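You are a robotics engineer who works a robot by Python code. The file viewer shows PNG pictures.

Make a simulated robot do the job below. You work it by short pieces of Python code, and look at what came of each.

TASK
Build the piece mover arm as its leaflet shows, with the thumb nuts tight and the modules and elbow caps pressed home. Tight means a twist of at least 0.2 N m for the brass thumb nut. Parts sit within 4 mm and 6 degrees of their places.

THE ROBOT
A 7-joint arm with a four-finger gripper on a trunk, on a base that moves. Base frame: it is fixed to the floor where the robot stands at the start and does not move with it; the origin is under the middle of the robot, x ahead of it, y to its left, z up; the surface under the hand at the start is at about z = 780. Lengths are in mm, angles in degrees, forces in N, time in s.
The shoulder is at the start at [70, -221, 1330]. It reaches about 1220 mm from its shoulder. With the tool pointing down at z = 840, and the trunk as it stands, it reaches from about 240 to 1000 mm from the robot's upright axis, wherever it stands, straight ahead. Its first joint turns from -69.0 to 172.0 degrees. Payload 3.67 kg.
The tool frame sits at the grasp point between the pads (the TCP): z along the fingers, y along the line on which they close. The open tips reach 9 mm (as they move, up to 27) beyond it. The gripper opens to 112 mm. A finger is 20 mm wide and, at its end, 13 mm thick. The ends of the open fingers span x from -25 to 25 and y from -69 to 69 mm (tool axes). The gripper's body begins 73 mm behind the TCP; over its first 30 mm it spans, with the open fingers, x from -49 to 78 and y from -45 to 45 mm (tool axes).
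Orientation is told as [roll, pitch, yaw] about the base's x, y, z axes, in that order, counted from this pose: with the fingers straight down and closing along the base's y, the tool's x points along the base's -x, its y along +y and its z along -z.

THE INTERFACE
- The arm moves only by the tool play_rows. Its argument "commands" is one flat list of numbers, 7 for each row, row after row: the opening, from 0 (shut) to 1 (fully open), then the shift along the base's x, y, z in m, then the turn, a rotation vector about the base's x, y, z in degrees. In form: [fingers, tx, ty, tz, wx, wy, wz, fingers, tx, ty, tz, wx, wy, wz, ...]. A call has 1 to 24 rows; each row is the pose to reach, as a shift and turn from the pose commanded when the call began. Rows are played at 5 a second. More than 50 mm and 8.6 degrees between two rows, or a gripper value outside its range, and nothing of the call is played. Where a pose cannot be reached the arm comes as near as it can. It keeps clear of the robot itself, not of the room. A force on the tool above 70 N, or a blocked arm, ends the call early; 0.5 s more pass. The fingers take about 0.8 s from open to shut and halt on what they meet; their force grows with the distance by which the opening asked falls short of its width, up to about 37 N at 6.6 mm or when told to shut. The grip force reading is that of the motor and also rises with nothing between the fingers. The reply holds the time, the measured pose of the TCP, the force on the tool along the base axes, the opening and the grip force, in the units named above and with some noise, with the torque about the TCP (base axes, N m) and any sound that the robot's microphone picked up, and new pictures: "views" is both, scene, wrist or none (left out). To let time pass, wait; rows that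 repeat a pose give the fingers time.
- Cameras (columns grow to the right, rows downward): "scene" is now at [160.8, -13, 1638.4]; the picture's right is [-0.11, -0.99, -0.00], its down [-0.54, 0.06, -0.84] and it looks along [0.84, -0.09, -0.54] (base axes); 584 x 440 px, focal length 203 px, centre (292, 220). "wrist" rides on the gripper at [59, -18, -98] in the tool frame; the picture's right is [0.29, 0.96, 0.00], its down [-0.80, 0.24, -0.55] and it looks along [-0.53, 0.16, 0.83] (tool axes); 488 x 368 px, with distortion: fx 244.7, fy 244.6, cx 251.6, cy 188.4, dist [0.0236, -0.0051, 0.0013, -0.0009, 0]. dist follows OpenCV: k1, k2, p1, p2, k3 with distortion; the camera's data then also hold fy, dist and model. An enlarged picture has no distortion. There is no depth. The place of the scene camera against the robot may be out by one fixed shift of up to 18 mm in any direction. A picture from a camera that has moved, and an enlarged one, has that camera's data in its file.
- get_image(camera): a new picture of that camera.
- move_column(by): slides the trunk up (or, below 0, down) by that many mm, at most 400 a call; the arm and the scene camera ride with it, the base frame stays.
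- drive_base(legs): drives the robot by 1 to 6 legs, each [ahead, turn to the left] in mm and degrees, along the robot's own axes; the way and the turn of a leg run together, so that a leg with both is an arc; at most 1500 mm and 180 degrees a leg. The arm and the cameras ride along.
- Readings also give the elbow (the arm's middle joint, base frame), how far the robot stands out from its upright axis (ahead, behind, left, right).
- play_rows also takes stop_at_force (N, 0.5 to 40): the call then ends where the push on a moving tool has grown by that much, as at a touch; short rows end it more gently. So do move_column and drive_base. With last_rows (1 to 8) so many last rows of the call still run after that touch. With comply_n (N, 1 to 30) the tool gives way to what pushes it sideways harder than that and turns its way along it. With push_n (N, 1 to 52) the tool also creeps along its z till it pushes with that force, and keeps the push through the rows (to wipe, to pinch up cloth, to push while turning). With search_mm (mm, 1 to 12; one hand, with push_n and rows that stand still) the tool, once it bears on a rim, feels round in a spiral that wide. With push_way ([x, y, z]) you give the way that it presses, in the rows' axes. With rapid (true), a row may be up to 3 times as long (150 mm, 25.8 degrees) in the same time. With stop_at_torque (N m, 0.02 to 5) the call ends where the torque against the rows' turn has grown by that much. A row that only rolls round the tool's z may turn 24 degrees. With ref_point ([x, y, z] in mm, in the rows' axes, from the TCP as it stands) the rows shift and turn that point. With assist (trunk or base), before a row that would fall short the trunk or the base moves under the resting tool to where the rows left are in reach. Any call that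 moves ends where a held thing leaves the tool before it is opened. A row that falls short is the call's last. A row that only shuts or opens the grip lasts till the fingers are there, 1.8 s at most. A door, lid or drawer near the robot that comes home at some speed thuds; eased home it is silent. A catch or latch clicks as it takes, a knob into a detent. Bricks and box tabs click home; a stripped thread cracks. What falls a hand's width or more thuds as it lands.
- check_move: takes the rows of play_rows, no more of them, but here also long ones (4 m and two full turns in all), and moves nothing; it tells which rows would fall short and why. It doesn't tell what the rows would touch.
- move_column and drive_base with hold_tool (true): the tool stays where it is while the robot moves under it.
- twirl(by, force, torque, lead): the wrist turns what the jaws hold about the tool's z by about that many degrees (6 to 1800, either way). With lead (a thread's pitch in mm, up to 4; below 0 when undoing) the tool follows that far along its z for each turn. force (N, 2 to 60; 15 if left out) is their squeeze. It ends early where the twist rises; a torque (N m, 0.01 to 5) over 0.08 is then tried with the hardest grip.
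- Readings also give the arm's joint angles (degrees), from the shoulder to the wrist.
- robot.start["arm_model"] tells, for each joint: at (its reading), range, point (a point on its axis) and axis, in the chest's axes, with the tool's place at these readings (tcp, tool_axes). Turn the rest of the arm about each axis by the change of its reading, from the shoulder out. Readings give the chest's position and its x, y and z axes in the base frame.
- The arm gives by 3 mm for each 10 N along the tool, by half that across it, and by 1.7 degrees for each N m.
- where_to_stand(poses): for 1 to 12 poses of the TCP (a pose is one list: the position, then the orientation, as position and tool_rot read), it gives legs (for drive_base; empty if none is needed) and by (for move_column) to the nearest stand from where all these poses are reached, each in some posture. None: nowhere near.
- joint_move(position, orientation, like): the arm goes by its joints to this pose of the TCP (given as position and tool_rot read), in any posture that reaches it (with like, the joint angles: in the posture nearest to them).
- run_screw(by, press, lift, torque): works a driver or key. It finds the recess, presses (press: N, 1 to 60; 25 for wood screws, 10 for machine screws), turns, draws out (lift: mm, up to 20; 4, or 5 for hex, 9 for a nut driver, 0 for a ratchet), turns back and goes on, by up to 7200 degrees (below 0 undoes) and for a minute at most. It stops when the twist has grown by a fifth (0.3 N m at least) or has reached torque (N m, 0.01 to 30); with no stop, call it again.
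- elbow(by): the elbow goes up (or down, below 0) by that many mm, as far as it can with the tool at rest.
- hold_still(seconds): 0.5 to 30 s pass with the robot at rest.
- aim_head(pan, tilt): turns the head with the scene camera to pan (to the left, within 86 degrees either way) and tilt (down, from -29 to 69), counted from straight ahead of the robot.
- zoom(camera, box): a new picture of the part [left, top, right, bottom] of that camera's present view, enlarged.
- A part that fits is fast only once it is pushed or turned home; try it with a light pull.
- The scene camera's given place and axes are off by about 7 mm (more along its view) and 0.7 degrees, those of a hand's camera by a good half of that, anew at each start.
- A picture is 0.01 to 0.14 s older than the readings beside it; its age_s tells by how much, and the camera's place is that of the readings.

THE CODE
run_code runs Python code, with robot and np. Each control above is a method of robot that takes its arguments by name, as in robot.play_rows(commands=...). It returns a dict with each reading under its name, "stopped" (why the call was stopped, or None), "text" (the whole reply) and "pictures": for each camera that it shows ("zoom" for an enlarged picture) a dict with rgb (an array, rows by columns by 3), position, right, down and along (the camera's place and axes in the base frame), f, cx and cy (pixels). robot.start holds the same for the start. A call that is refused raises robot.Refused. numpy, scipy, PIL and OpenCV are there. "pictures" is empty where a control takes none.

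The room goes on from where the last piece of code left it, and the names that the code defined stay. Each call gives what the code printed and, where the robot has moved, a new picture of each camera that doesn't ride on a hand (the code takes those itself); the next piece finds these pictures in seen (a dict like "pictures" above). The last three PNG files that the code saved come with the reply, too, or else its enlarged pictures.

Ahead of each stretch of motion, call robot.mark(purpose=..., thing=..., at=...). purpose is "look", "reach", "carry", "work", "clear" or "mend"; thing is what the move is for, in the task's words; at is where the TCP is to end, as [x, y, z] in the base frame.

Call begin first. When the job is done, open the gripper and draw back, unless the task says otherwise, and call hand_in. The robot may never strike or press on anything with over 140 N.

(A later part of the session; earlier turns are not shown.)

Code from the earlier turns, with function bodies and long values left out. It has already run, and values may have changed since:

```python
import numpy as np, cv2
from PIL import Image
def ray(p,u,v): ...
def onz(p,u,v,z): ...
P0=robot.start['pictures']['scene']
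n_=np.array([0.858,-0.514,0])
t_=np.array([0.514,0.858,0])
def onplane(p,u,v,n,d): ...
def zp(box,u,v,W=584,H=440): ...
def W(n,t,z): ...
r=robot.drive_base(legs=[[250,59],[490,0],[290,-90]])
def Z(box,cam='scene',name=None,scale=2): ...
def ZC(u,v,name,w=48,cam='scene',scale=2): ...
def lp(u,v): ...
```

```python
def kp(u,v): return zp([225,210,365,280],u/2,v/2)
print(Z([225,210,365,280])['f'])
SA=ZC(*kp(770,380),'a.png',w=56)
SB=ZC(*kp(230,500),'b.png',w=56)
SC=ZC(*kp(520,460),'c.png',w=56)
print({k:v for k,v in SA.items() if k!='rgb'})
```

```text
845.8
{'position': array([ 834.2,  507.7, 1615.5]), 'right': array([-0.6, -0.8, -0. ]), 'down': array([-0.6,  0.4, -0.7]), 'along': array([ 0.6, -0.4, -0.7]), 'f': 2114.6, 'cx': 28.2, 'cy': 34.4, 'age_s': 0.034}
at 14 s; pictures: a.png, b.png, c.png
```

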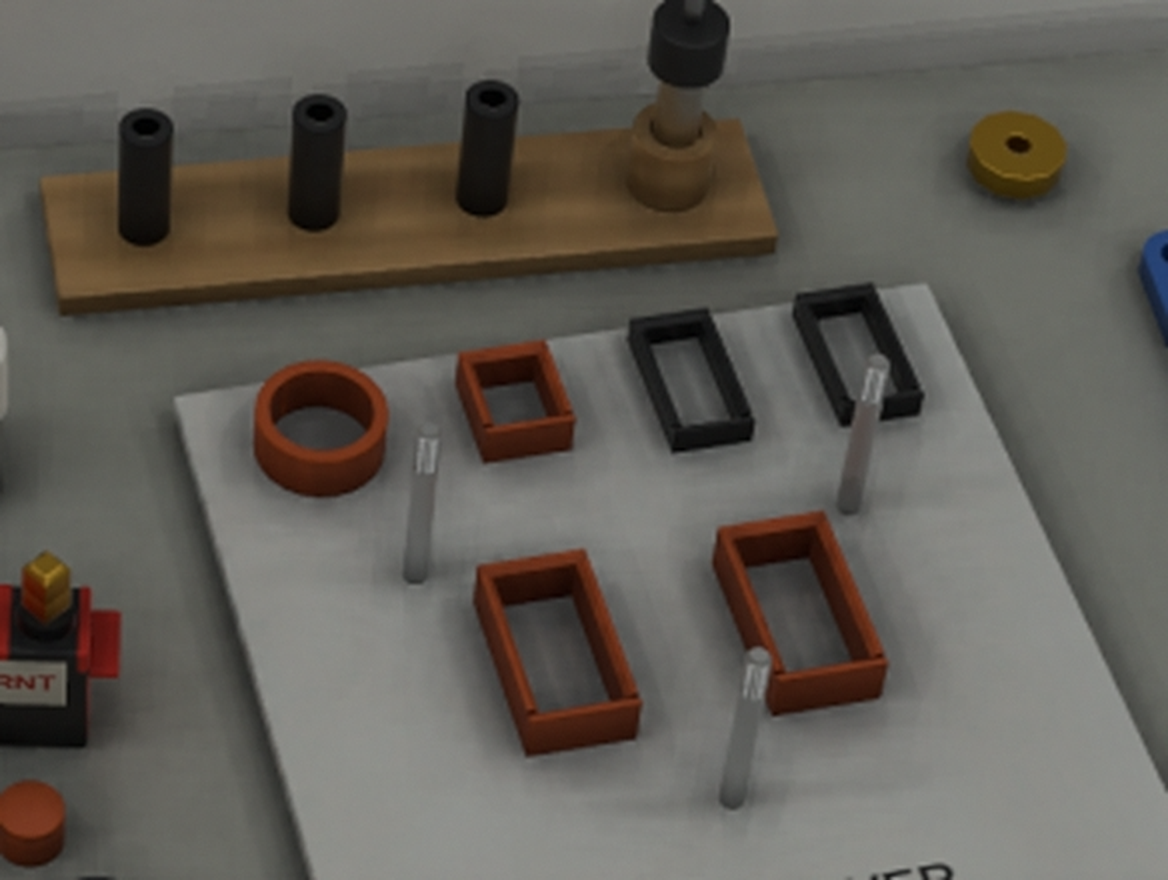

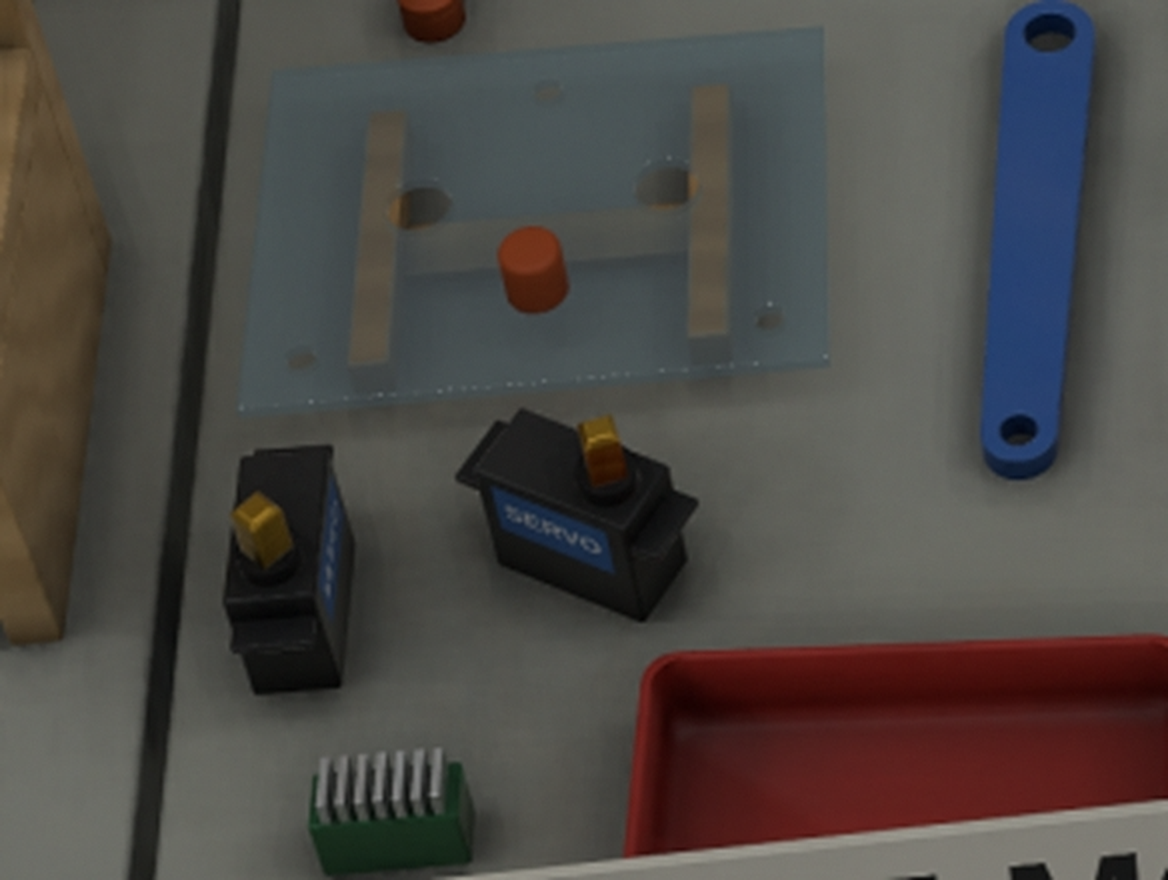

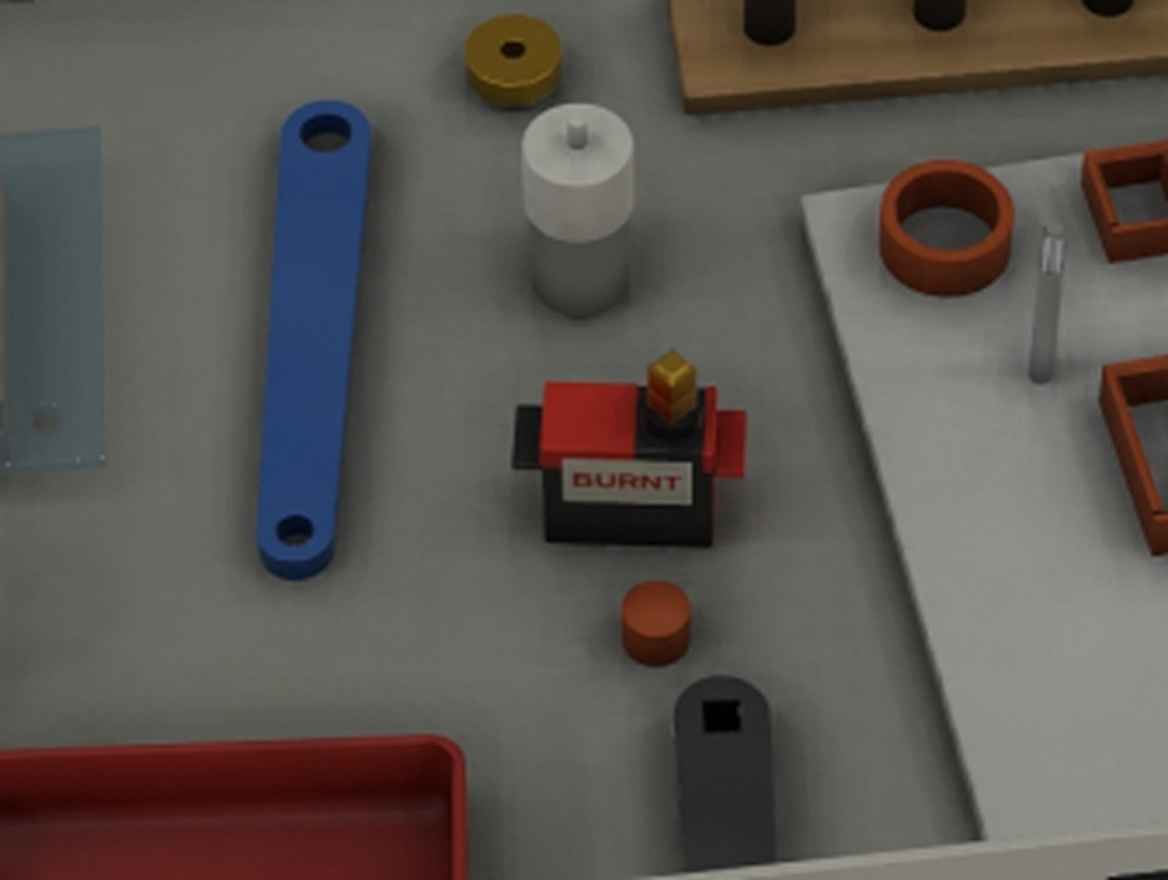

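```python
ZC(515,218,'a.png',w=110)
r=robot.get_image(camera='wrist'); w=r['pictures']['wrist']
print({k:v for k,v in w.items() if k!='rgb'})
Image.fromarray(w['rgb']).resize((976,736),Image.LANCZOS).save('b.png')
```

```text
{'position': array([ 699. , -149.9, 1286.8]), 'right': array([0.3, 1. , 0. ]), 'down': array([ 0.8, -0.2,  0.6]), 'along': array([ 0.5, -0.2, -0.8]), 'f': 244.7, 'cx': 251.6, 'cy': 188.4, 'fy': 244.6, 'dist': array([ 0., -0.,  0., -0.,  0.]), 'model': 'radial', 'age_s': 0.025}
at 14 s; pictures: a.png, b.png
```

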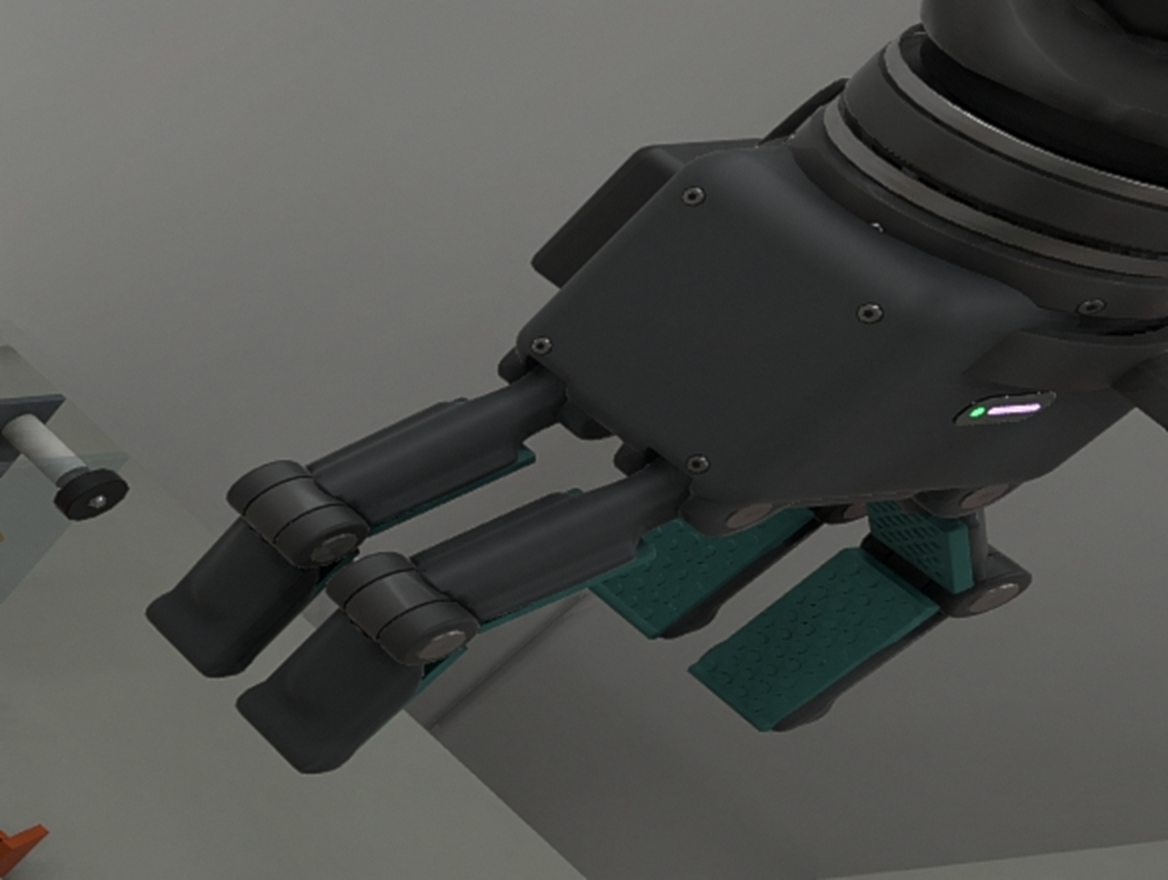

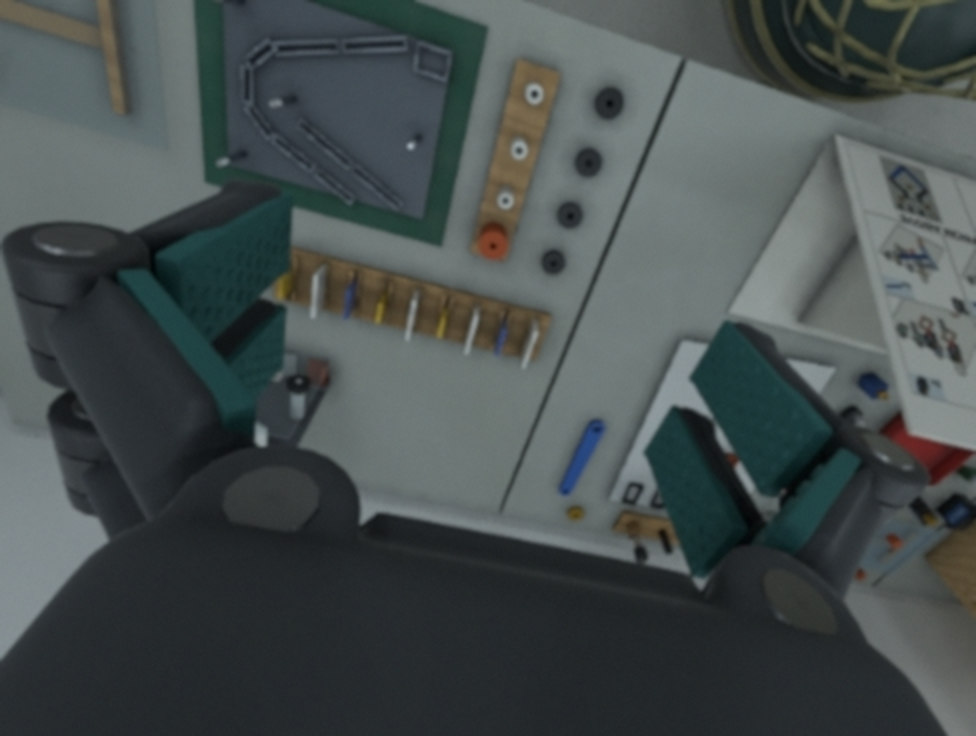

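```python
np.set_printoptions(precision=2,suppress=True)
WV=ZC(436,192,'a.png',w=110,cam='wrist')
WL=ZC(410,130,'b.png',w=170,cam='wrist')
def nt(q): return np.array([q@n_,q@t_,q[2]])
def on2(p,u,v,z,s=2): return nt(onz(p,(u+0.5)/s-0.5,(v+0.5)/s-0.5,z))
print('valve',on2(w,873,385,790))
for n,(p,u,v,z) in dict(ring=(SA,320,405,800),sq=(SA,515,385,796),m1=(SA,690,368,793),m2=(SA,858,342,793),s1=(SA,557,632,798),s2=(SA,800,592,798),st1=(SA,415,578,785),st2=(SA,850,508,785),st3=(SA,733,800,785),
  plBL=(SA,175,398,785),plBR=(SA,928,284,785),sp1=(SA,144,228,788),sp2=(SA,314,214,788),sp3=(SA,483,200,788),nutR=(SA,1018,145,789),pump=(SC,580,285,780),nutM=(SC,513,50,789),burnt=(SC,628,520,780),capM=(SC,656,607,792),crk=(SC,721,715,788),lkb=(SC,325,133,786),lks=(SC,294,530,786),
  knob=(SB,533,252,812),servoA=(SB,300,620,780),servoB=(SB,595,565,780),mod1=(SB,398,845,780)).items():
    print(n,on2(p,u,v,z))
```

```text
Traceback (most recent call last):
  File "code14", line 3, in <module>
    WV=ZC(436,192,'a.png',w=110,cam='wrist')
  File "code10", line 4, in ZC
    return Z([u-w/2,v-h/2,u+w/2,v+h/2],cam,name,scale)
  File "code9", line 3, in Z
    r=robot.zoom(camera=cam,box=box); p=r['pictures']['zoom']
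Refused: 491.0 is not a number from 0 to 488
at 14 s; pictures: none, as the robot has not moved
```

```python
def ZC(u,v,name,w=48,cam='scene',scale=2):
    Wd,Hd=(584,440) if cam=='scene' else (488,368)
    h=w*Hd/Wd
    u=min(max(u,w/2),Wd-w/2); v=min(max(v,h/2),Hd-h/2)
    return Z([u-w/2,v-h/2,u+w/2,v+h/2],cam,name,scale)
WV=ZC(436,192,'a.png',w=100,cam='wrist')
WL=ZC(400,130,'b.png',w=170,cam='wrist')
def nt(q): return np.array([q@n_,q@t_,q[2]])
def on2(p,u,v,z,s=2): return nt(onz(p,u/s,v/s,z))
print('valve',on2(w,873,385,790))
for n,(p,u,v,z) in dict(ring=(SA,320,405,800),sq=(SA,515,385,796),m1=(SA,690,368,793),m2=(SA,858,342,793),s1=(SA,557,632,798),s2=(SA,800,592,798),st1=(SA,415,578,785),st2=(SA,850,508,785),st3=(SA,733,800,785),
  plBL=(SA,175,398,785),plBR=(SA,928,284,785),sp1=(SA,144,228,788),sp2=(SA,314,214,788),sp3=(SA,483,200,788),nutR=(SA,1018,145,789),pump=(SC,580,285,780),nutM=(SC,513,50,789),burnt=(SC,628,520,780),capM=(SC,656,607,792),crk=(SC,721,715,788),lkb=(SC,325,133,786),lks=(SC,294,530,786),
  knob=(SB,533,252,812),servoA=(SB,300,620,780),servoB=(SB,595,565,780),mod1=(SB,398,845,780)).items():
    print(n,on2(p,u,v,z))
```

```text
valve [893.5  755.08 790.  ]
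ring [1136.11  712.29  800.  ]
sq [1139.83  661.11  796.  ]
m1 [1142.36  614.63  793.  ]
m2 [1145.62  569.55  793.  ]
s1 [1059.89  667.27  798.  ]
s2 [1064.42  606.12  798.  ]
st1 [1090.3   695.58  785.  ]
st2 [1098.5   582.95  785.  ]
st3 [1015.59  633.1   785.  ]
plBL [1155.64  746.15  785.  ]
plBR [1169.87  543.1   785.  ]
sp1 [1212.98  746.21  788.  ]
sp2 [1212.35  700.39  788.  ]
sp3 [1211.75  654.55  788.  ]
nutR [1212.8   506.77  789.  ]
pump [1138.08  805.29  780.  ]
nutM [1212.63  814.92  789.  ]
burnt [1063.83  801.64  780.  ]
capM [1029.44  798.92  792.  ]
crk [1000.61  787.34  788.  ]
lkb [1192.27  866.27  786.  ]
lks [1066.54  881.92  786.  ]
knob [1114.4  994.2  812. ]
servoA [1037.72 1050.95  780.  ]
servoB [1044.51  983.02  780.  ]
mod1 [ 975.12 1025.82  780.  ]
at 14 s; pictures: a.png, b.png
```

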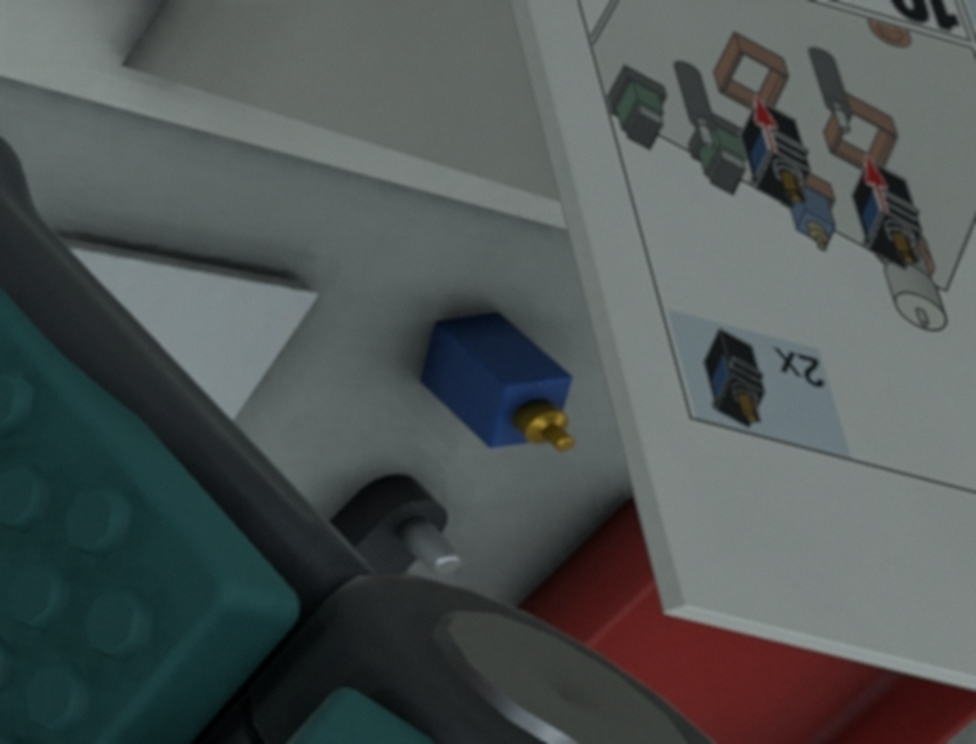

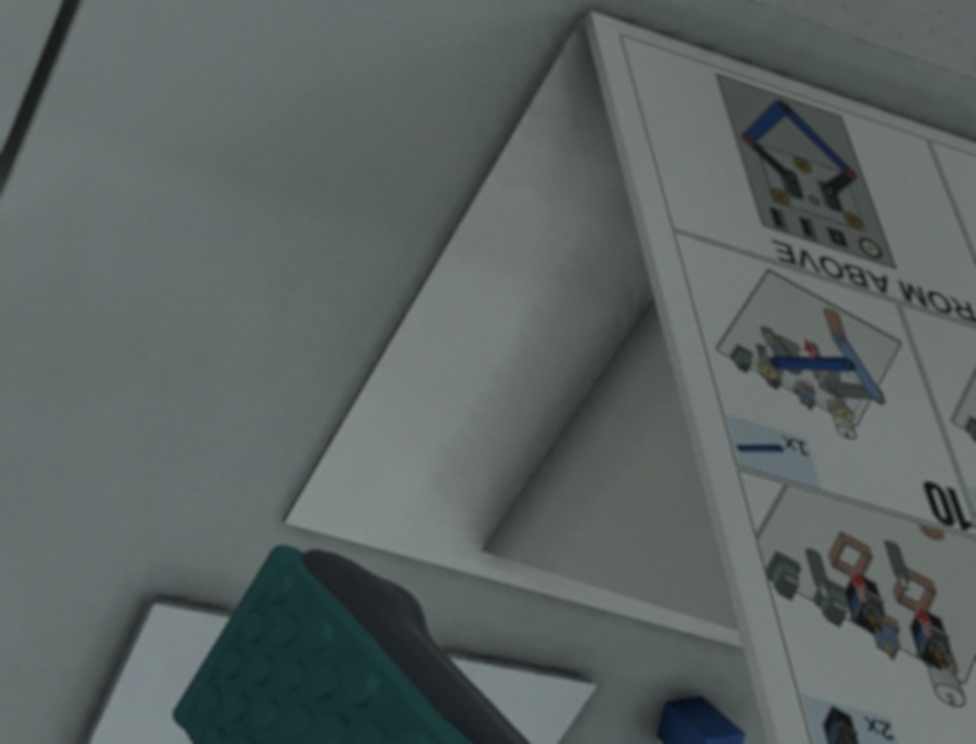

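```python
import time
from scipy.spatial.transform import Rotation as Rot
from scipy.optimize import least_squares
TH=-31.0
RT=Rot.from_euler('z',TH,degrees=True).as_matrix()   # table frame -> base
n_=RT[:,0]; t_=RT[:,1]
def nt(q): return RT.T@np.array(q,float)
def tb(q): return RT@np.array(q,float)
def tri(obs):
    A=np.zeros((3,3)); b=np.zeros(3); L=[]
    for p,u,v in obs:
        o,d=ray(p,u,v); M=np.eye(3)-np.outer(d,d); A+=M; b+=M@o; L.append((o,M))
    x=np.linalg.solve(A,b)
    return nt(x),[round(float(np.linalg.norm(M@(x-o))),2) for o,M in L]
S1=robot.get_image(camera='scene')['pictures']['scene']
LA=Z([236,258,376,358])
b0=[175,205,275,295]
def z0(u,v):
    s=1/4.89
    return 225+(u-292)*s,250+(v-220)*s
print('top right',tri([(P0,*z0(438,141)),(LA,1128/2,38/2),(WV,665/2,612/2)]))
print('top left',tri([(P0,*z0(124,51)),(LA,28/2,155/2)]))
print('bot right',tri([(P0,*z0(380,432)),(LA,1103/2,675/2),(WL,592/2,12/2)]))
print('bot left',tri([(P0,*z0(81,305)),(LA,122/2,815/2)]))
print('foot',tri([(P0,*z0(481,307)),(WL,286/2,521/2)]))
print('plate BL',tri([(P0,*zp([220,205,310,273],293,165)),(SA,175/2,398/2)]))
print('plate BR',tri([(P0,*zp([220,205,310,273],455,203)),(SA,928/2,284/2)]))
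print('plate FR',tri([(P0,*zp([220,205,310,273],343,378)),(WL,153/2,603/2)]))
print('valve top',on2(WV,563,440,825),'valve foot',on2(WV,436,322,780),on2(WV,498,314,780),on2(WV,422,378,780))
print('plate FL',on2(WV,318,293,785))
print('shoulder',nt(np.array(r0:=[713.2,596.2,1330.6])+Rot.from_euler('z',-33,degrees=True).apply([70,-221,0])))
```

```text
top right (array([ 805.94,  559.62, 1036.39]), [17.93, 6.78, 14.76])
top left (array([ 790.98,  989.06, 1049.96]), [7.45, 7.45])
bot right (array([649.18, 561.38, 770.63]), [15.19, 8.06, 14.23])
bot left (array([637.68, 989.67, 783.59]), [5.37, 5.37])
foot (array([874.86, 593.07, 715.45]), [9.11, 9.11])
plate BL (array([1151.63,  748.63,  781.18]), [4.77, 4.77])
plate BR (array([1156.71,  549.54,  789.73]), [6.37, 6.37])
plate FR (array([924.93, 553.43, 722.4 ]), [11.51, 11.51])
valve top [888.78 746.27 825.  ] valve foot [886.29 741.37 780.  ] [880.32 754.8  780.  ] [901.87 748.82 780.  ]
plate FL [884.18 702.88 785.  ]
shoulder [ 366.51  655.06 1330.6 ]
at 14 s; pictures: 038_zoom.png
```

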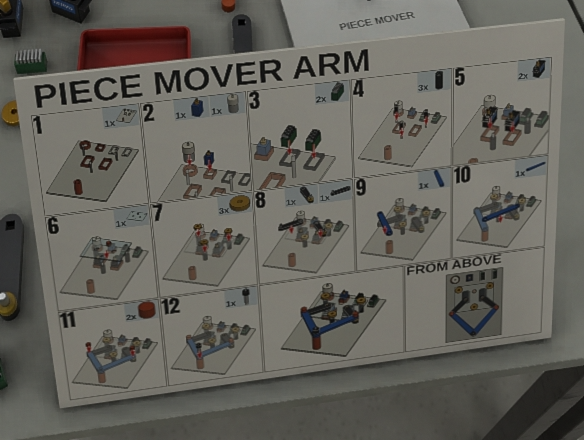

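```python
R0=np.diag([-1.,1,-1])
def Rtool(rpy): return Rot.from_euler('xyz',rpy,degrees=True).as_matrix()@R0
class St: pass
S=St(); S.log=[]
def upd(r):
    S.r=r; S.p=nt(r['position']); S.R=RT.T@Rtool(r['tool_rot']); S.open=r['opening']
    return r
def Rpsi(psi,tilt=(0,0)):
    # tool in table frame: yaw psi, then lean by rotation vector tilt about table n,t
    return Rot.from_rotvec([tilt[0],tilt[1],0],degrees=True).as_matrix()@Rot.from_euler('z',psi,degrees=True).as_matrix()@R0
def psi_of(R): 
    M=R@R0; return np.degrees(np.arctan2(M[1,0],M[0,0]))
def tilt_of(R):
    z=-R[:,2]; return np.degrees([-z[1],z[0]])
def show(r=None):
    r=r or S.r
    print('t',r['t'],'p',S.p,'psi %.2f'%psi_of(S.R),'tilt',tilt_of(S.R),'open',r['opening'],'grip',r['gripper_force'],'F',nt(r['contact_force']),'T',nt(r['wrist_torque']),'stop',r['stopped'])
    ex={k:v for k,v in r.items() if k not in ('stopped','text','t','position','tool_rot','contact_force','wrist_torque','opening','gripper_force','joint angles','elbow','trunk travel left (down, up)','robot x, y, heading','stands out','chest position','chest axes','head pan, tilt','pictures')}
    print('   j',r['joint angles'],'elbow',nt(r['elbow']).round(),'chest z',r['chest position'][2],ex if ex else '')
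ps=[]
for i in range(6):
    r=robot.get_image(camera='wrist'); p=r['pictures']['wrist']; ps.append(np.r_[p['position'],np.array(p['along'])*1000])
print(r['text'], r.keys())
print(np.array(ps))
print(p['dist'].tolist(), p['right'].tolist())
```

```text
taken dict_keys(['stopped', 'text', 'taken', 'pictures'])
[[ 699.  -149.9 1286.8  531.5 -154.1 -832.8]
 [ 699.  -149.9 1286.8  531.5 -154.1 -832.8]
 [ 699.  -149.9 1286.8  531.5 -154.1 -832.8]
 [ 699.  -149.9 1286.8  531.5 -154.1 -832.8]
 [ 699.  -149.9 1286.8  531.5 -154.1 -832.8]
 [ 699.  -149.9 1286.8  531.5 -154.1 -832.8]]
[0.0236, -0.0051, 0.0013, -0.0009, 0.0] [0.2806, 0.9599, 0.0015]
at 14 s; pictures: none, as the robot has not moved
```

```python
def fillet(pts,rad):
    pts=[np.array(p,float) for p in pts]; out=[pts[0]]
    for i in range(1,len(pts)-1):
        a,b,c=pts[i-1],pts[i],pts[i+1]
        la,lc=np.linalg.norm(a-b),np.linalg.norm(c-b)
        if la<1e-6 or lc<1e-6: continue
        ra=min(rad,la*(0.5 if i>1 else 0.7)); rc=min(rad,lc*(0.5 if i<len(pts)-2 else 0.7))
        p0=b+(a-b)/la*ra; p2=b+(c-b)/lc*rc
        for s in np.linspace(0,1,12): out.append((1-s)**2*p0+2*s*(1-s)*b+s*s*p2)
    out.append(pts[-1]); return np.array(out)
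def plan(p,psi=None,tilt=(0,0),op=None,via=(),vmax=44,rad=50,rot=(0,1),opw=(0,1),nmin=2,p0=None,wmax=8.0):
    p0=S.p if p0 is None else p0
    psi0=psi_of(S.R); psi0+=360*round((S.psi-psi0)/360); t0=tilt_of(S.R)
    if psi is None: psi=psi0
    op0=S.cop; op=op0 if op is None else op
    P=fillet([p0,*via,p],rad); d=np.r_[0,np.cumsum(np.linalg.norm(np.diff(P,axis=0),axis=1))]; L=d[-1]
    U=np.linspace(0,1,401)
    def ramp(u,w): return np.clip((u-w[0])/(w[1]-w[0]),0,1)
    ang=np.hypot(psi-psi0,np.linalg.norm(np.array(tilt)-t0))
    cost=np.maximum(L/400/vmax,np.diff(ramp(U,rot))*ang/wmax)+1e-9
    C=np.r_[0,np.cumsum(cost)]; T=C[-1]
    N=max(nmin,int(np.ceil(T+ (1.5 if T>2 else 0.8))))
    # speed profile: eased ends, never above 1 cost unit a row
    wts=np.ones(N)
    if N>=4: wts[0]=0.5; wts[-1]=0.3; wts[-2]=0.7
    elif N>=2: wts[-1]=0.6
    s=np.cumsum(wts)/wts.sum()*T
    rows=[]
    for k in s:
        u=np.interp(k,C,U); q=np.array([np.interp(u*L,d,P[:,i]) for i in range(3)]) if L>1e-6 else P[-1]
        a=ramp(u,rot); rows.append((op0+(op-op0)*ramp(u,opw),q,psi0+(psi-psi0)*a,t0+(np.array(tilt)-t0)*a))
    return rows,psi0,t0,p0
def torows(rows,p0,Rs,psis):
    out=[]
    for o,q,ps,tl in rows:
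        rv=Rot.from_matrix(Rpsi(ps,tl)@Rs.T).as_rotvec(degrees=True)
        a=np.linalg.norm(rv)
        if a>90 and rv[2]*(ps-psis)<0: rv=rv/a*(a-360)
        out+=[float(np.clip(o/112.,0,1)),*(tb(q-p0)/1000),*tb(rv)]
    return [float(x) for x in out]
def go(p,psi=None,tilt=(0,0),op=None,via=(),check=False,quiet=False,hold=0,kw={},**k):
    rows,psi0,t0,p0=plan(p,psi,tilt,op,via,**k)
    rows+= [rows[-1]]*hold
    if check:
        rr=rows if len(rows)<=24 else rows[1::2]+[rows[-1]]
        print(len(rows),robot.check_move(commands=torows(rr,p0,S.R,psi0))['text']); return
    Rs=S.R; ps=psi0
    nch=int(np.ceil(len(rows)/24)); sz=int(np.ceil(len(rows)/nch))
    for i in range(0,len(rows),sz):
        ch=rows[i:i+sz]
        r=upd(robot.play_rows(commands=torows(ch,p0,Rs,ps),**kw))
        S.cop=ch[-1][0]; p0=ch[-1][1]; ps=ch[-1][2]; Rs=Rpsi(ps,ch[-1][3]); S.psi=ps
        if r['stopped']: break
    if not quiet: show()
    return r
def mark(purpose,thing,p): robot.mark(purpose=purpose,thing=thing,at=[float(x) for x in tb(p)])
upd(dict(position=[758.2,-166.9,1189.2],tool_rot=[0.1,-0.1,-33.1],opening=112.1)); S.psi=-2; S.cop=112
go([1030,625,930],0,op=80,via=[[930,400,1120]],check=True,rad=150)
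mark('reach','pump',[1138,805,850])
go([1030,625,930],0,op=80,via=[[930,400,1120]],rad=150)
def WI(name=None,scale=2):
    p=robot.get_image(camera='wrist')['pictures']['wrist']
    if name: Image.fromarray(p['rgb']).resize((488*scale,368*scale),Image.LANCZOS).save(name)
    return p
V1=WI('a.png')
```

```text
15 every row is in reach
t 18.0 p [1028.    625.27  930.4 ] psi 0.20 tilt [-0.   0.1] open 79.6 grip 0.2 F [ 0.09  0.05 -0.3 ] T [-0.01  0.01  0.  ] stop None
   j [122.0, -12.0, -11.7, 102.1, 39.4, -26.1, -34.6] elbow [ 823.  741. 1574.] chest z 1331.8 {"joints allow a turn about the tool's z of": [220.0, -220.0]}
at 18 s; pictures: scene, a.png
```

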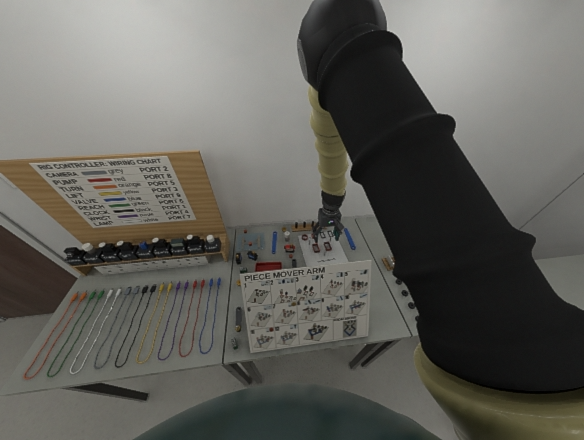

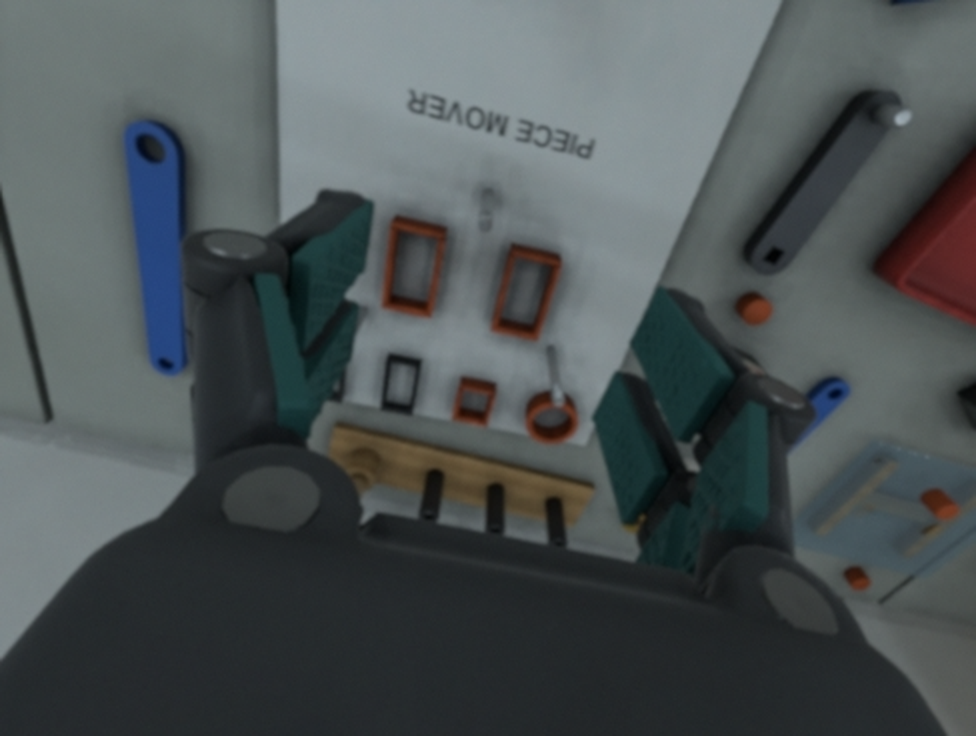

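```python
VIEWS={}
def mosaic(name,k=4.0,region=(0,0,488,290),cam='wrist'):
    Wd,Hd=(584,440) if cam=='scene' else (488,368)
    f0=202.8 if cam=='scene' else 244.7
    bw,bh=Wd/k,Hd/k
    nx=max(1,int(np.ceil((region[2]-region[0]-bw)/(bw*0.92)-1e-6))+1); ny=max(1,int(np.ceil((region[3]-region[1]-bh)/(bh*0.92)-1e-6))+1)
    zs=[]
    for y in np.linspace(region[1],max(region[1],region[3]-bh),ny):
        for x in np.linspace(region[0],max(region[0],region[2]-bw),nx):
            x=min(x,Wd-bw); y=min(y,Hd-bh)
            zs.append(robot.zoom(camera=cam,box=[float(x),float(y),float(x+bw),float(y+bh)])['pictures']['zoom'])
    F=f0*k
    x0=min(-z['cx']/z['f'] for z in zs); x1=max((Wd-z['cx'])/z['f'] for z in zs)
    y0=min(-z['cy']/z['f'] for z in zs); y1=max((Hd-z['cy'])/z['f'] for z in zs)
    cx,cy=-x0*F,-y0*F; Wm,Hm=int((x1-x0)*F),int((y1-y0)*F)
    acc=np.zeros((Hm,Wm,3),np.float32); ws=np.zeros((Hm,Wm),np.float32)
    wy=np.minimum(np.arange(Hd)+1,Hd-np.arange(Hd)); wx=np.minimum(np.arange(Wd)+1,Wd-np.arange(Wd))
    wt=(np.minimum(wy,20)[:,None]*np.minimum(wx,20)[None,:]).astype(np.float32)
    for z in zs:
        s=F/z['f']; M=np.array([[s,0,cx-s*z['cx']+0.5*s-0.5],[0,s,cy-s*z['cy']+0.5*s-0.5]])
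        w_=cv2.warpAffine(wt,M,(Wm,Hm)); acc+=cv2.warpAffine(z['rgb'].astype(np.float32),M,(Wm,Hm),flags=cv2.INTER_CUBIC,borderMode=cv2.BORDER_REPLICATE)*w_[...,None]; ws+=w_
    z=zs[0]
    v=dict(rgb=np.clip(acc/np.maximum(ws,1e-3)[...,None],0,255).astype(np.uint8),f=F,cx=cx,cy=cy,position=z['position'],right=z['right'],down=z['down'],along=z['along'],cam=cam,p=S.p.copy(),R=S.R.copy(),open=S.open)
    VIEWS[name]=v; S.zs=zs
    return v
t0=time.time(); v=mosaic('v1'); print(time.time()-t0,v['rgb'].shape,len(S.zs),[ (z['f'],z['cx'],z['cy']) for z in S.zs[:6]])
print([z['position'].tolist() for z in S.zs[::5]])
Image.fromarray(v['rgb']).save('a.png')
```

```text
14.73957347869873 (1154, 1921, 3) 20 [(999.4, 1006.8, 759.4), (991.1, 640.2, 757.5), (983.1, 273.9, 754.4), (987.1, -92.2, 756.1), (998.5, -461.9, 760.6), (998.6, 1007.1, 495.3)]
[[1143.8, 21.2, 1028.0], [1143.8, 21.2, 1028.0], [1143.8, 21.2, 1028.0], [1143.8, 21.2, 1028.0]]
at 18 s; pictures: a.png
```

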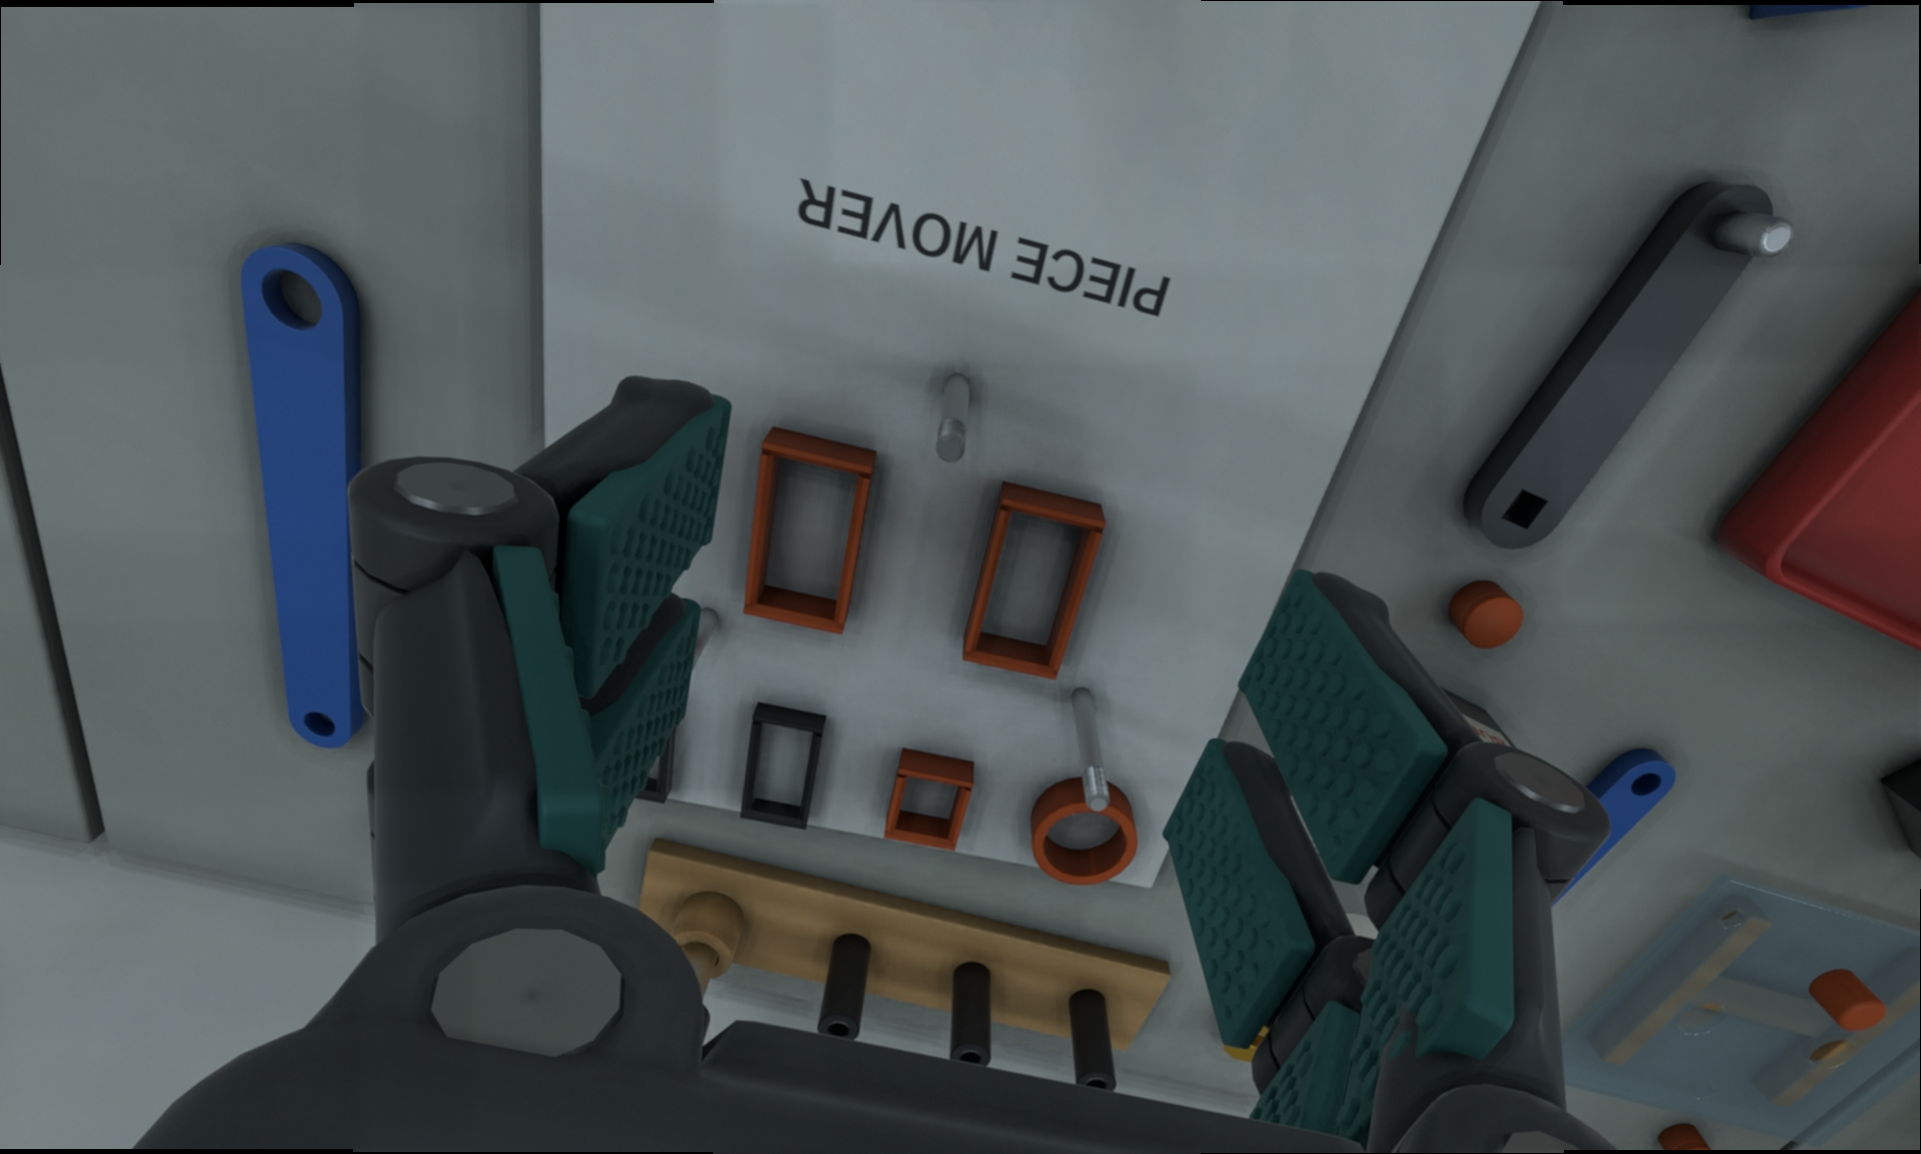

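```python
def on(p,u,v,z): return nt(onz(p,u,v,z))
v=VIEWS['v1']
for uv in [(0,822),(100,843),(370,905),(1800,1150)]: print('back edge',on(v,*uv,780))
def sa(u,v): return (SA,u/2,v/2)
for n,a,b in [('sq c1',(898,770),(482,432)),('ring',(1085,840),(320,405)),('stud3 top',(951,446),(757,657)),('stud3 base',(957,385),(733,800)),('stud1 top',(1097,798),(429,430)),('sp1 top',(1096,1084),(146,125)),('sp3 top',(838,1028),(492,97)),('plBL',(1151,886),(175,398))]:
    print(n,tri([(v,*a),sa(*b)]))
print('pin',tri([(v,1777,237),(WV,447/2,563/2)]))
SS=mosaic('s2',k=6,region=(300,195,397,268),cam='scene'); Image.fromarray(SS['rgb']).resize((1168,880),Image.LANCZOS).save('a.png')
```

```text
back edge [1244.    361.01  780.  ]
back edge [1244.22  389.94  780.  ]
back edge [1247.38  472.52  780.  ]
back edge [1219.71 1036.6   780.  ]
sq c1 (array([1225.62,  642.83,  665.9 ]), [4.33, 4.33])
ring (array([1171.79,  705.01,  753.63]), [1.49, 1.49])
stud3 top (array([1036.79,  621.61,  805.45]), [4.39, 4.39])
stud3 base (array([1036.1 ,  621.31,  749.08]), [4.01, 4.01])
stud1 top (array([1123.41,  687.31,  798.01]), [1.34, 1.34])
sp1 top (array([1259.42,  740.06,  781.23]), [2.41, 2.41])
sp3 top (array([1270.39,  639.49,  769.22]), [2.96, 2.96])
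plBL (array([1192.92,  741.23,  740.37]), [0.62, 0.62])
pin (array([943.52, 774.6 , 796.04]), [0.9, 0.9])
at 18 s; pictures: a.png
```

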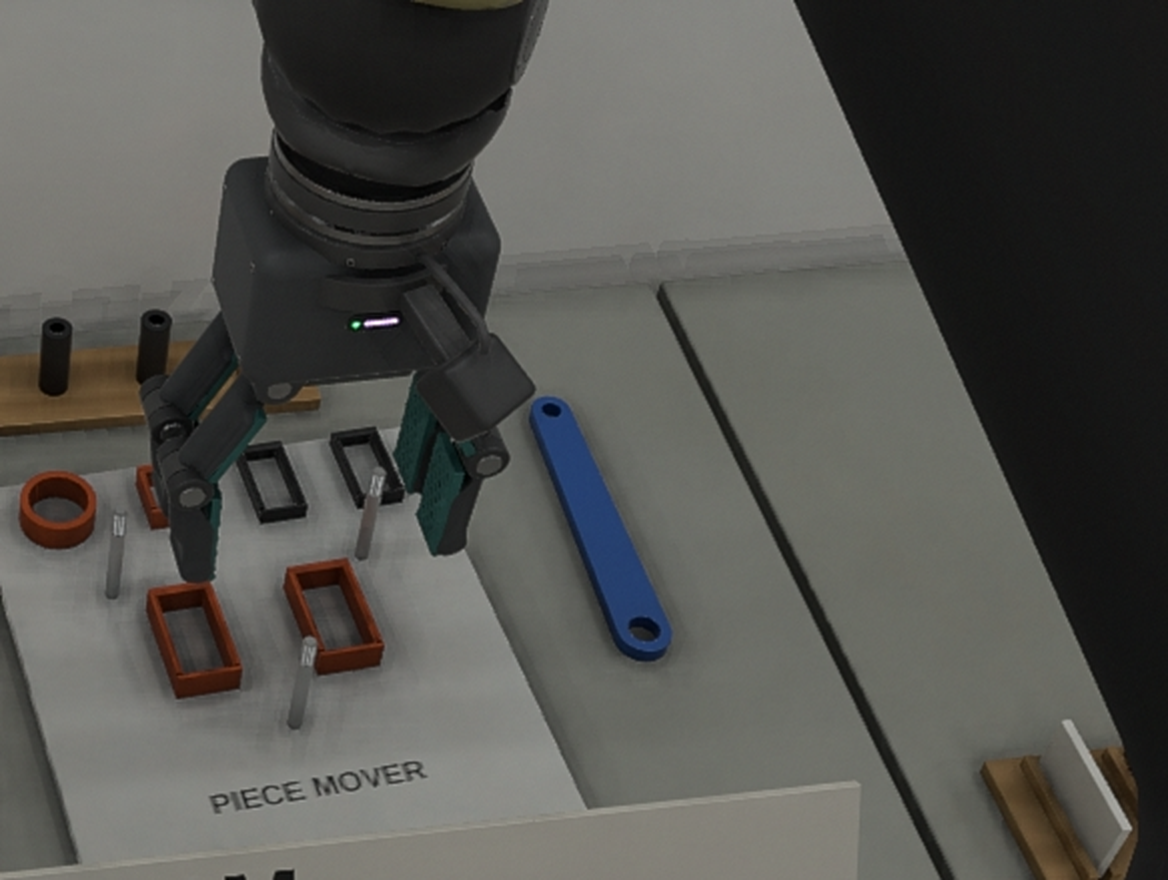

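```python
print('valve',on2(WV,462,346,745))
mark('reach','valve',[905,784,790])
go([930,780,880],-65,op=56,rad=80)
v=mosaic('v2'); Image.fromarray(v['rgb']).save('a.png')
```

```text
valve [905.68 788.29 745.  ]
t 20.8 p [932.73 780.12 879.1 ] psi -65.30 tilt [-0.13  0.27] open 56.2 grip 0.0 F [-0.03 -0.14 -0.7 ] T [ 0.02 -0.03 -0.02] stop None
   j [122.6, -20.5, 1.4, 111.6, 45.8, -13.5, 36.6] elbow [ 802.  822. 1559.] chest z 1330.2 {"joints allow a turn about the tool's z of": [10.0, -310.0]}
at 21 s; pictures: scene, a.png
```

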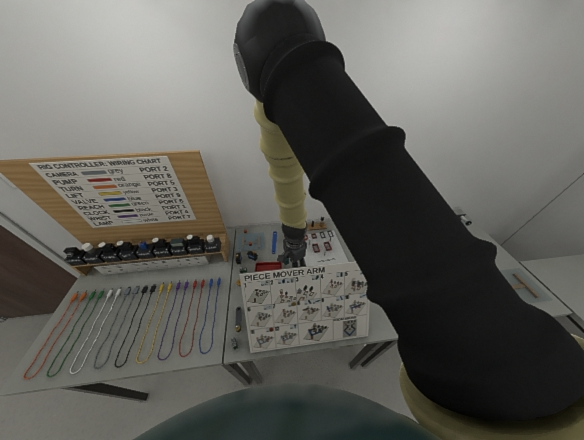

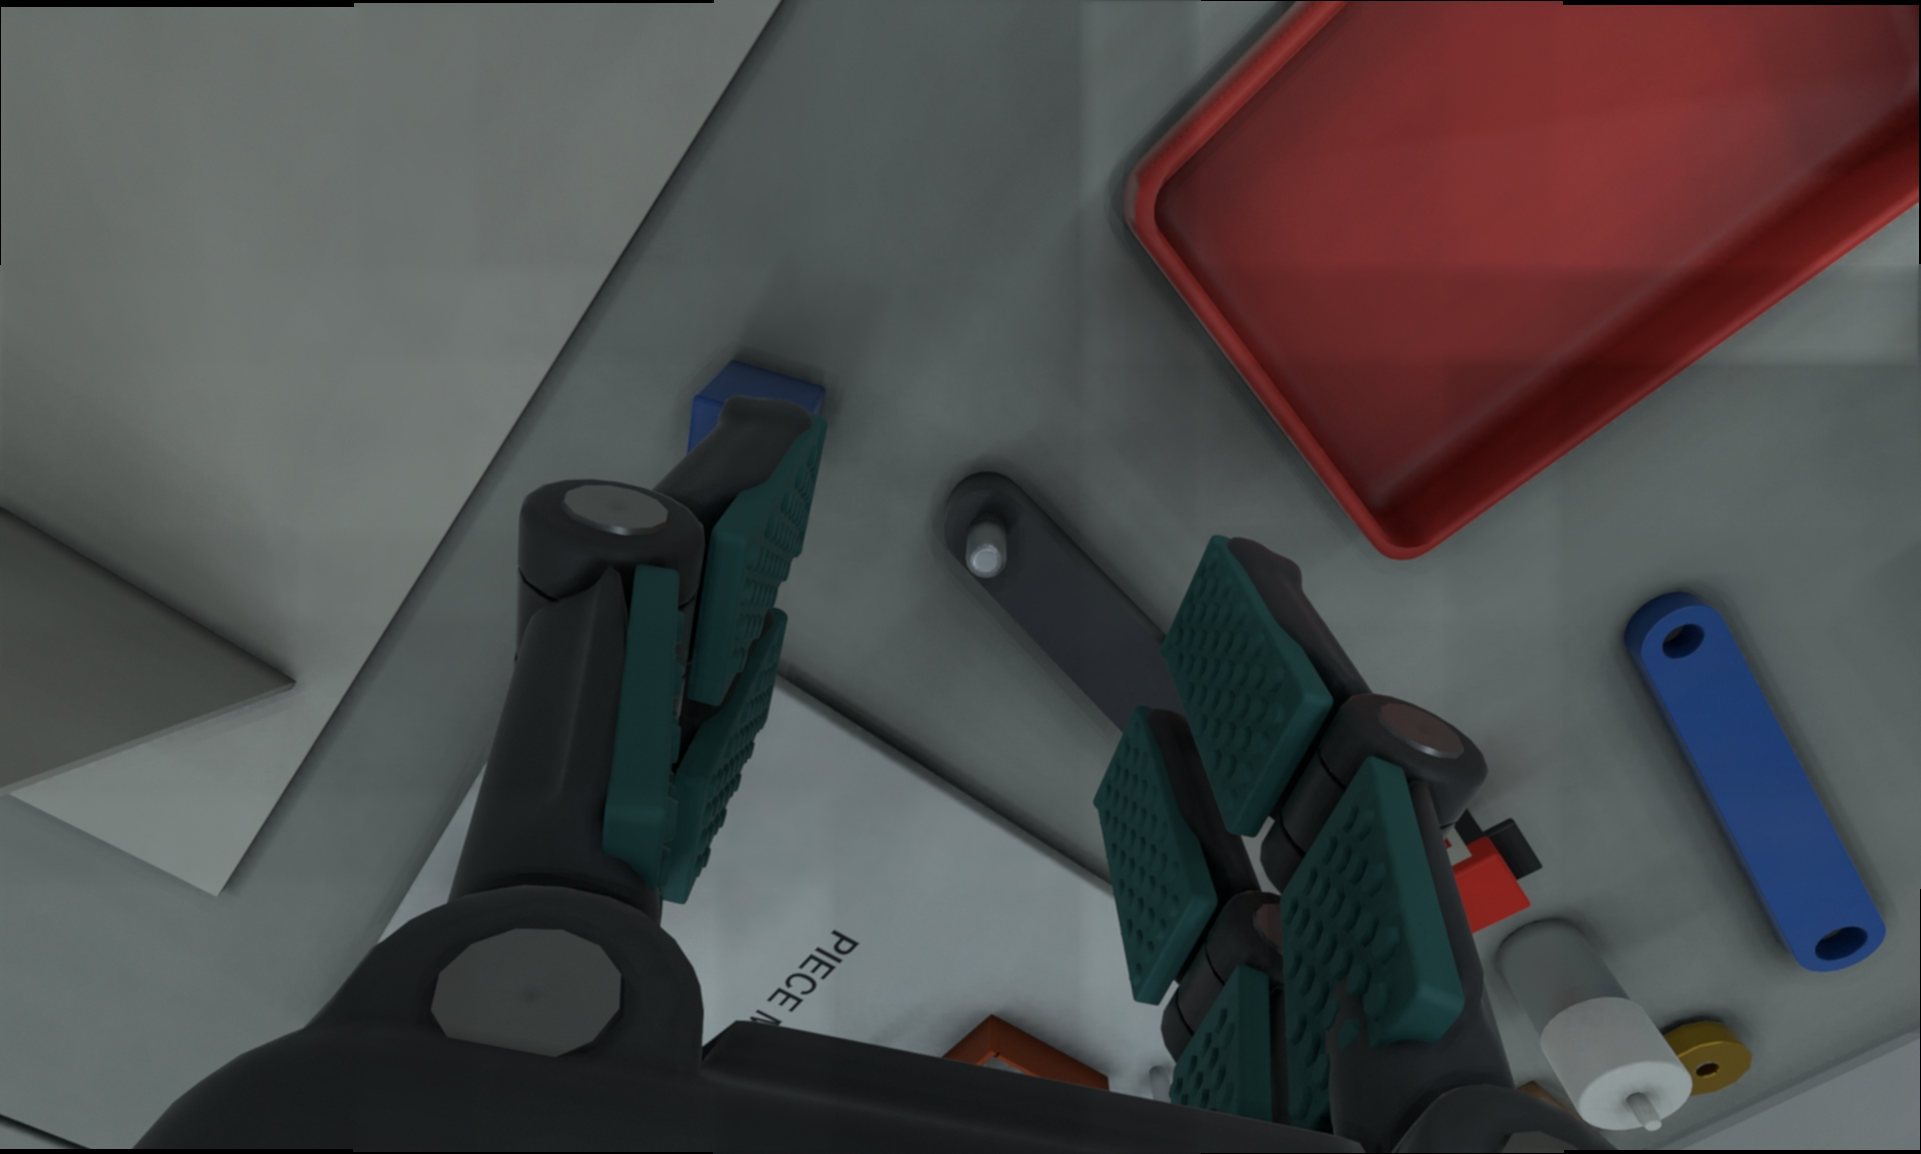

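```python
v1,v2=VIEWS['v1'],VIEWS['v2']
print('pin',tri([(v1,1777,237),(v2,985,560)]))
print('link hole',tri([(v1,1646,784),(v2,1683,640)]))
print('socket base corner',tri([(v1,1102,506),(v2,992,1016)]))
print('P',tri([(v1,1169,278),(v2,838,930)]))
print('foot',tri([(WL,286/2,521/2),(v2,218,895)]))
print('valve foot',tri([(WV,498/2,314/2),(v2,735,361)]))
for z in (745,750):
    print([on(v2,*uv,z) for uv in [(735,361),(826,387)]], on(v2,694,398,z+28), on(v1,1752,17,z))
def crop(v,u,w_,size,name=None,scale=3):
    h=size*3//4; x0=int(u-size/2); y0=int(w_-h/2)
    im=Image.fromarray(v['rgb']).crop((x0,y0,x0+size,y0+h)).resize((size*scale,h*scale),Image.BICUBIC)
    if name: im.save(name)
    return x0,y0
for uv in [(0,507),(295,683),(0,793),(780,0)]: print(uv,on(v2,*uv,748))
```

```text
pin (array([942.27, 771.09, 798.25]), [2.11, 2.11])
link hole (array([1078.94,  855.44,  777.36]), [1.64, 1.64])
socket base corner (array([1042.48,  660.18,  781.25]), [2.0, 2.0])
P (array([988.21, 656.59, 779.74]), [1.56, 1.56])
foot (array([852.59, 546.49, 773.9 ]), [0.12, 0.12])
valve foot (array([882.44, 761.14, 773.93]), [0.33, 0.33])
[array([880.68, 751.89, 745.  ]), array([899.43, 760.97, 745.  ])] [879.82 749.42 773.  ] [902.43 772.18 745.  ]
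[array([880.93, 753.51, 750.  ]), array([899.28, 762.4 , 750.  ])] [880.12 751.32 778.  ] [903.62 769.26 750.  ]
(0, 507) [765.62 605.59 748.  ]
(295, 683) [837.61 604.03 748.  ]
(0, 793) [786.54 509.12 748.  ]
(780, 0) [851.57 812.4  748.  ]
at 21 s; pictures: none, as the robot has not moved
```

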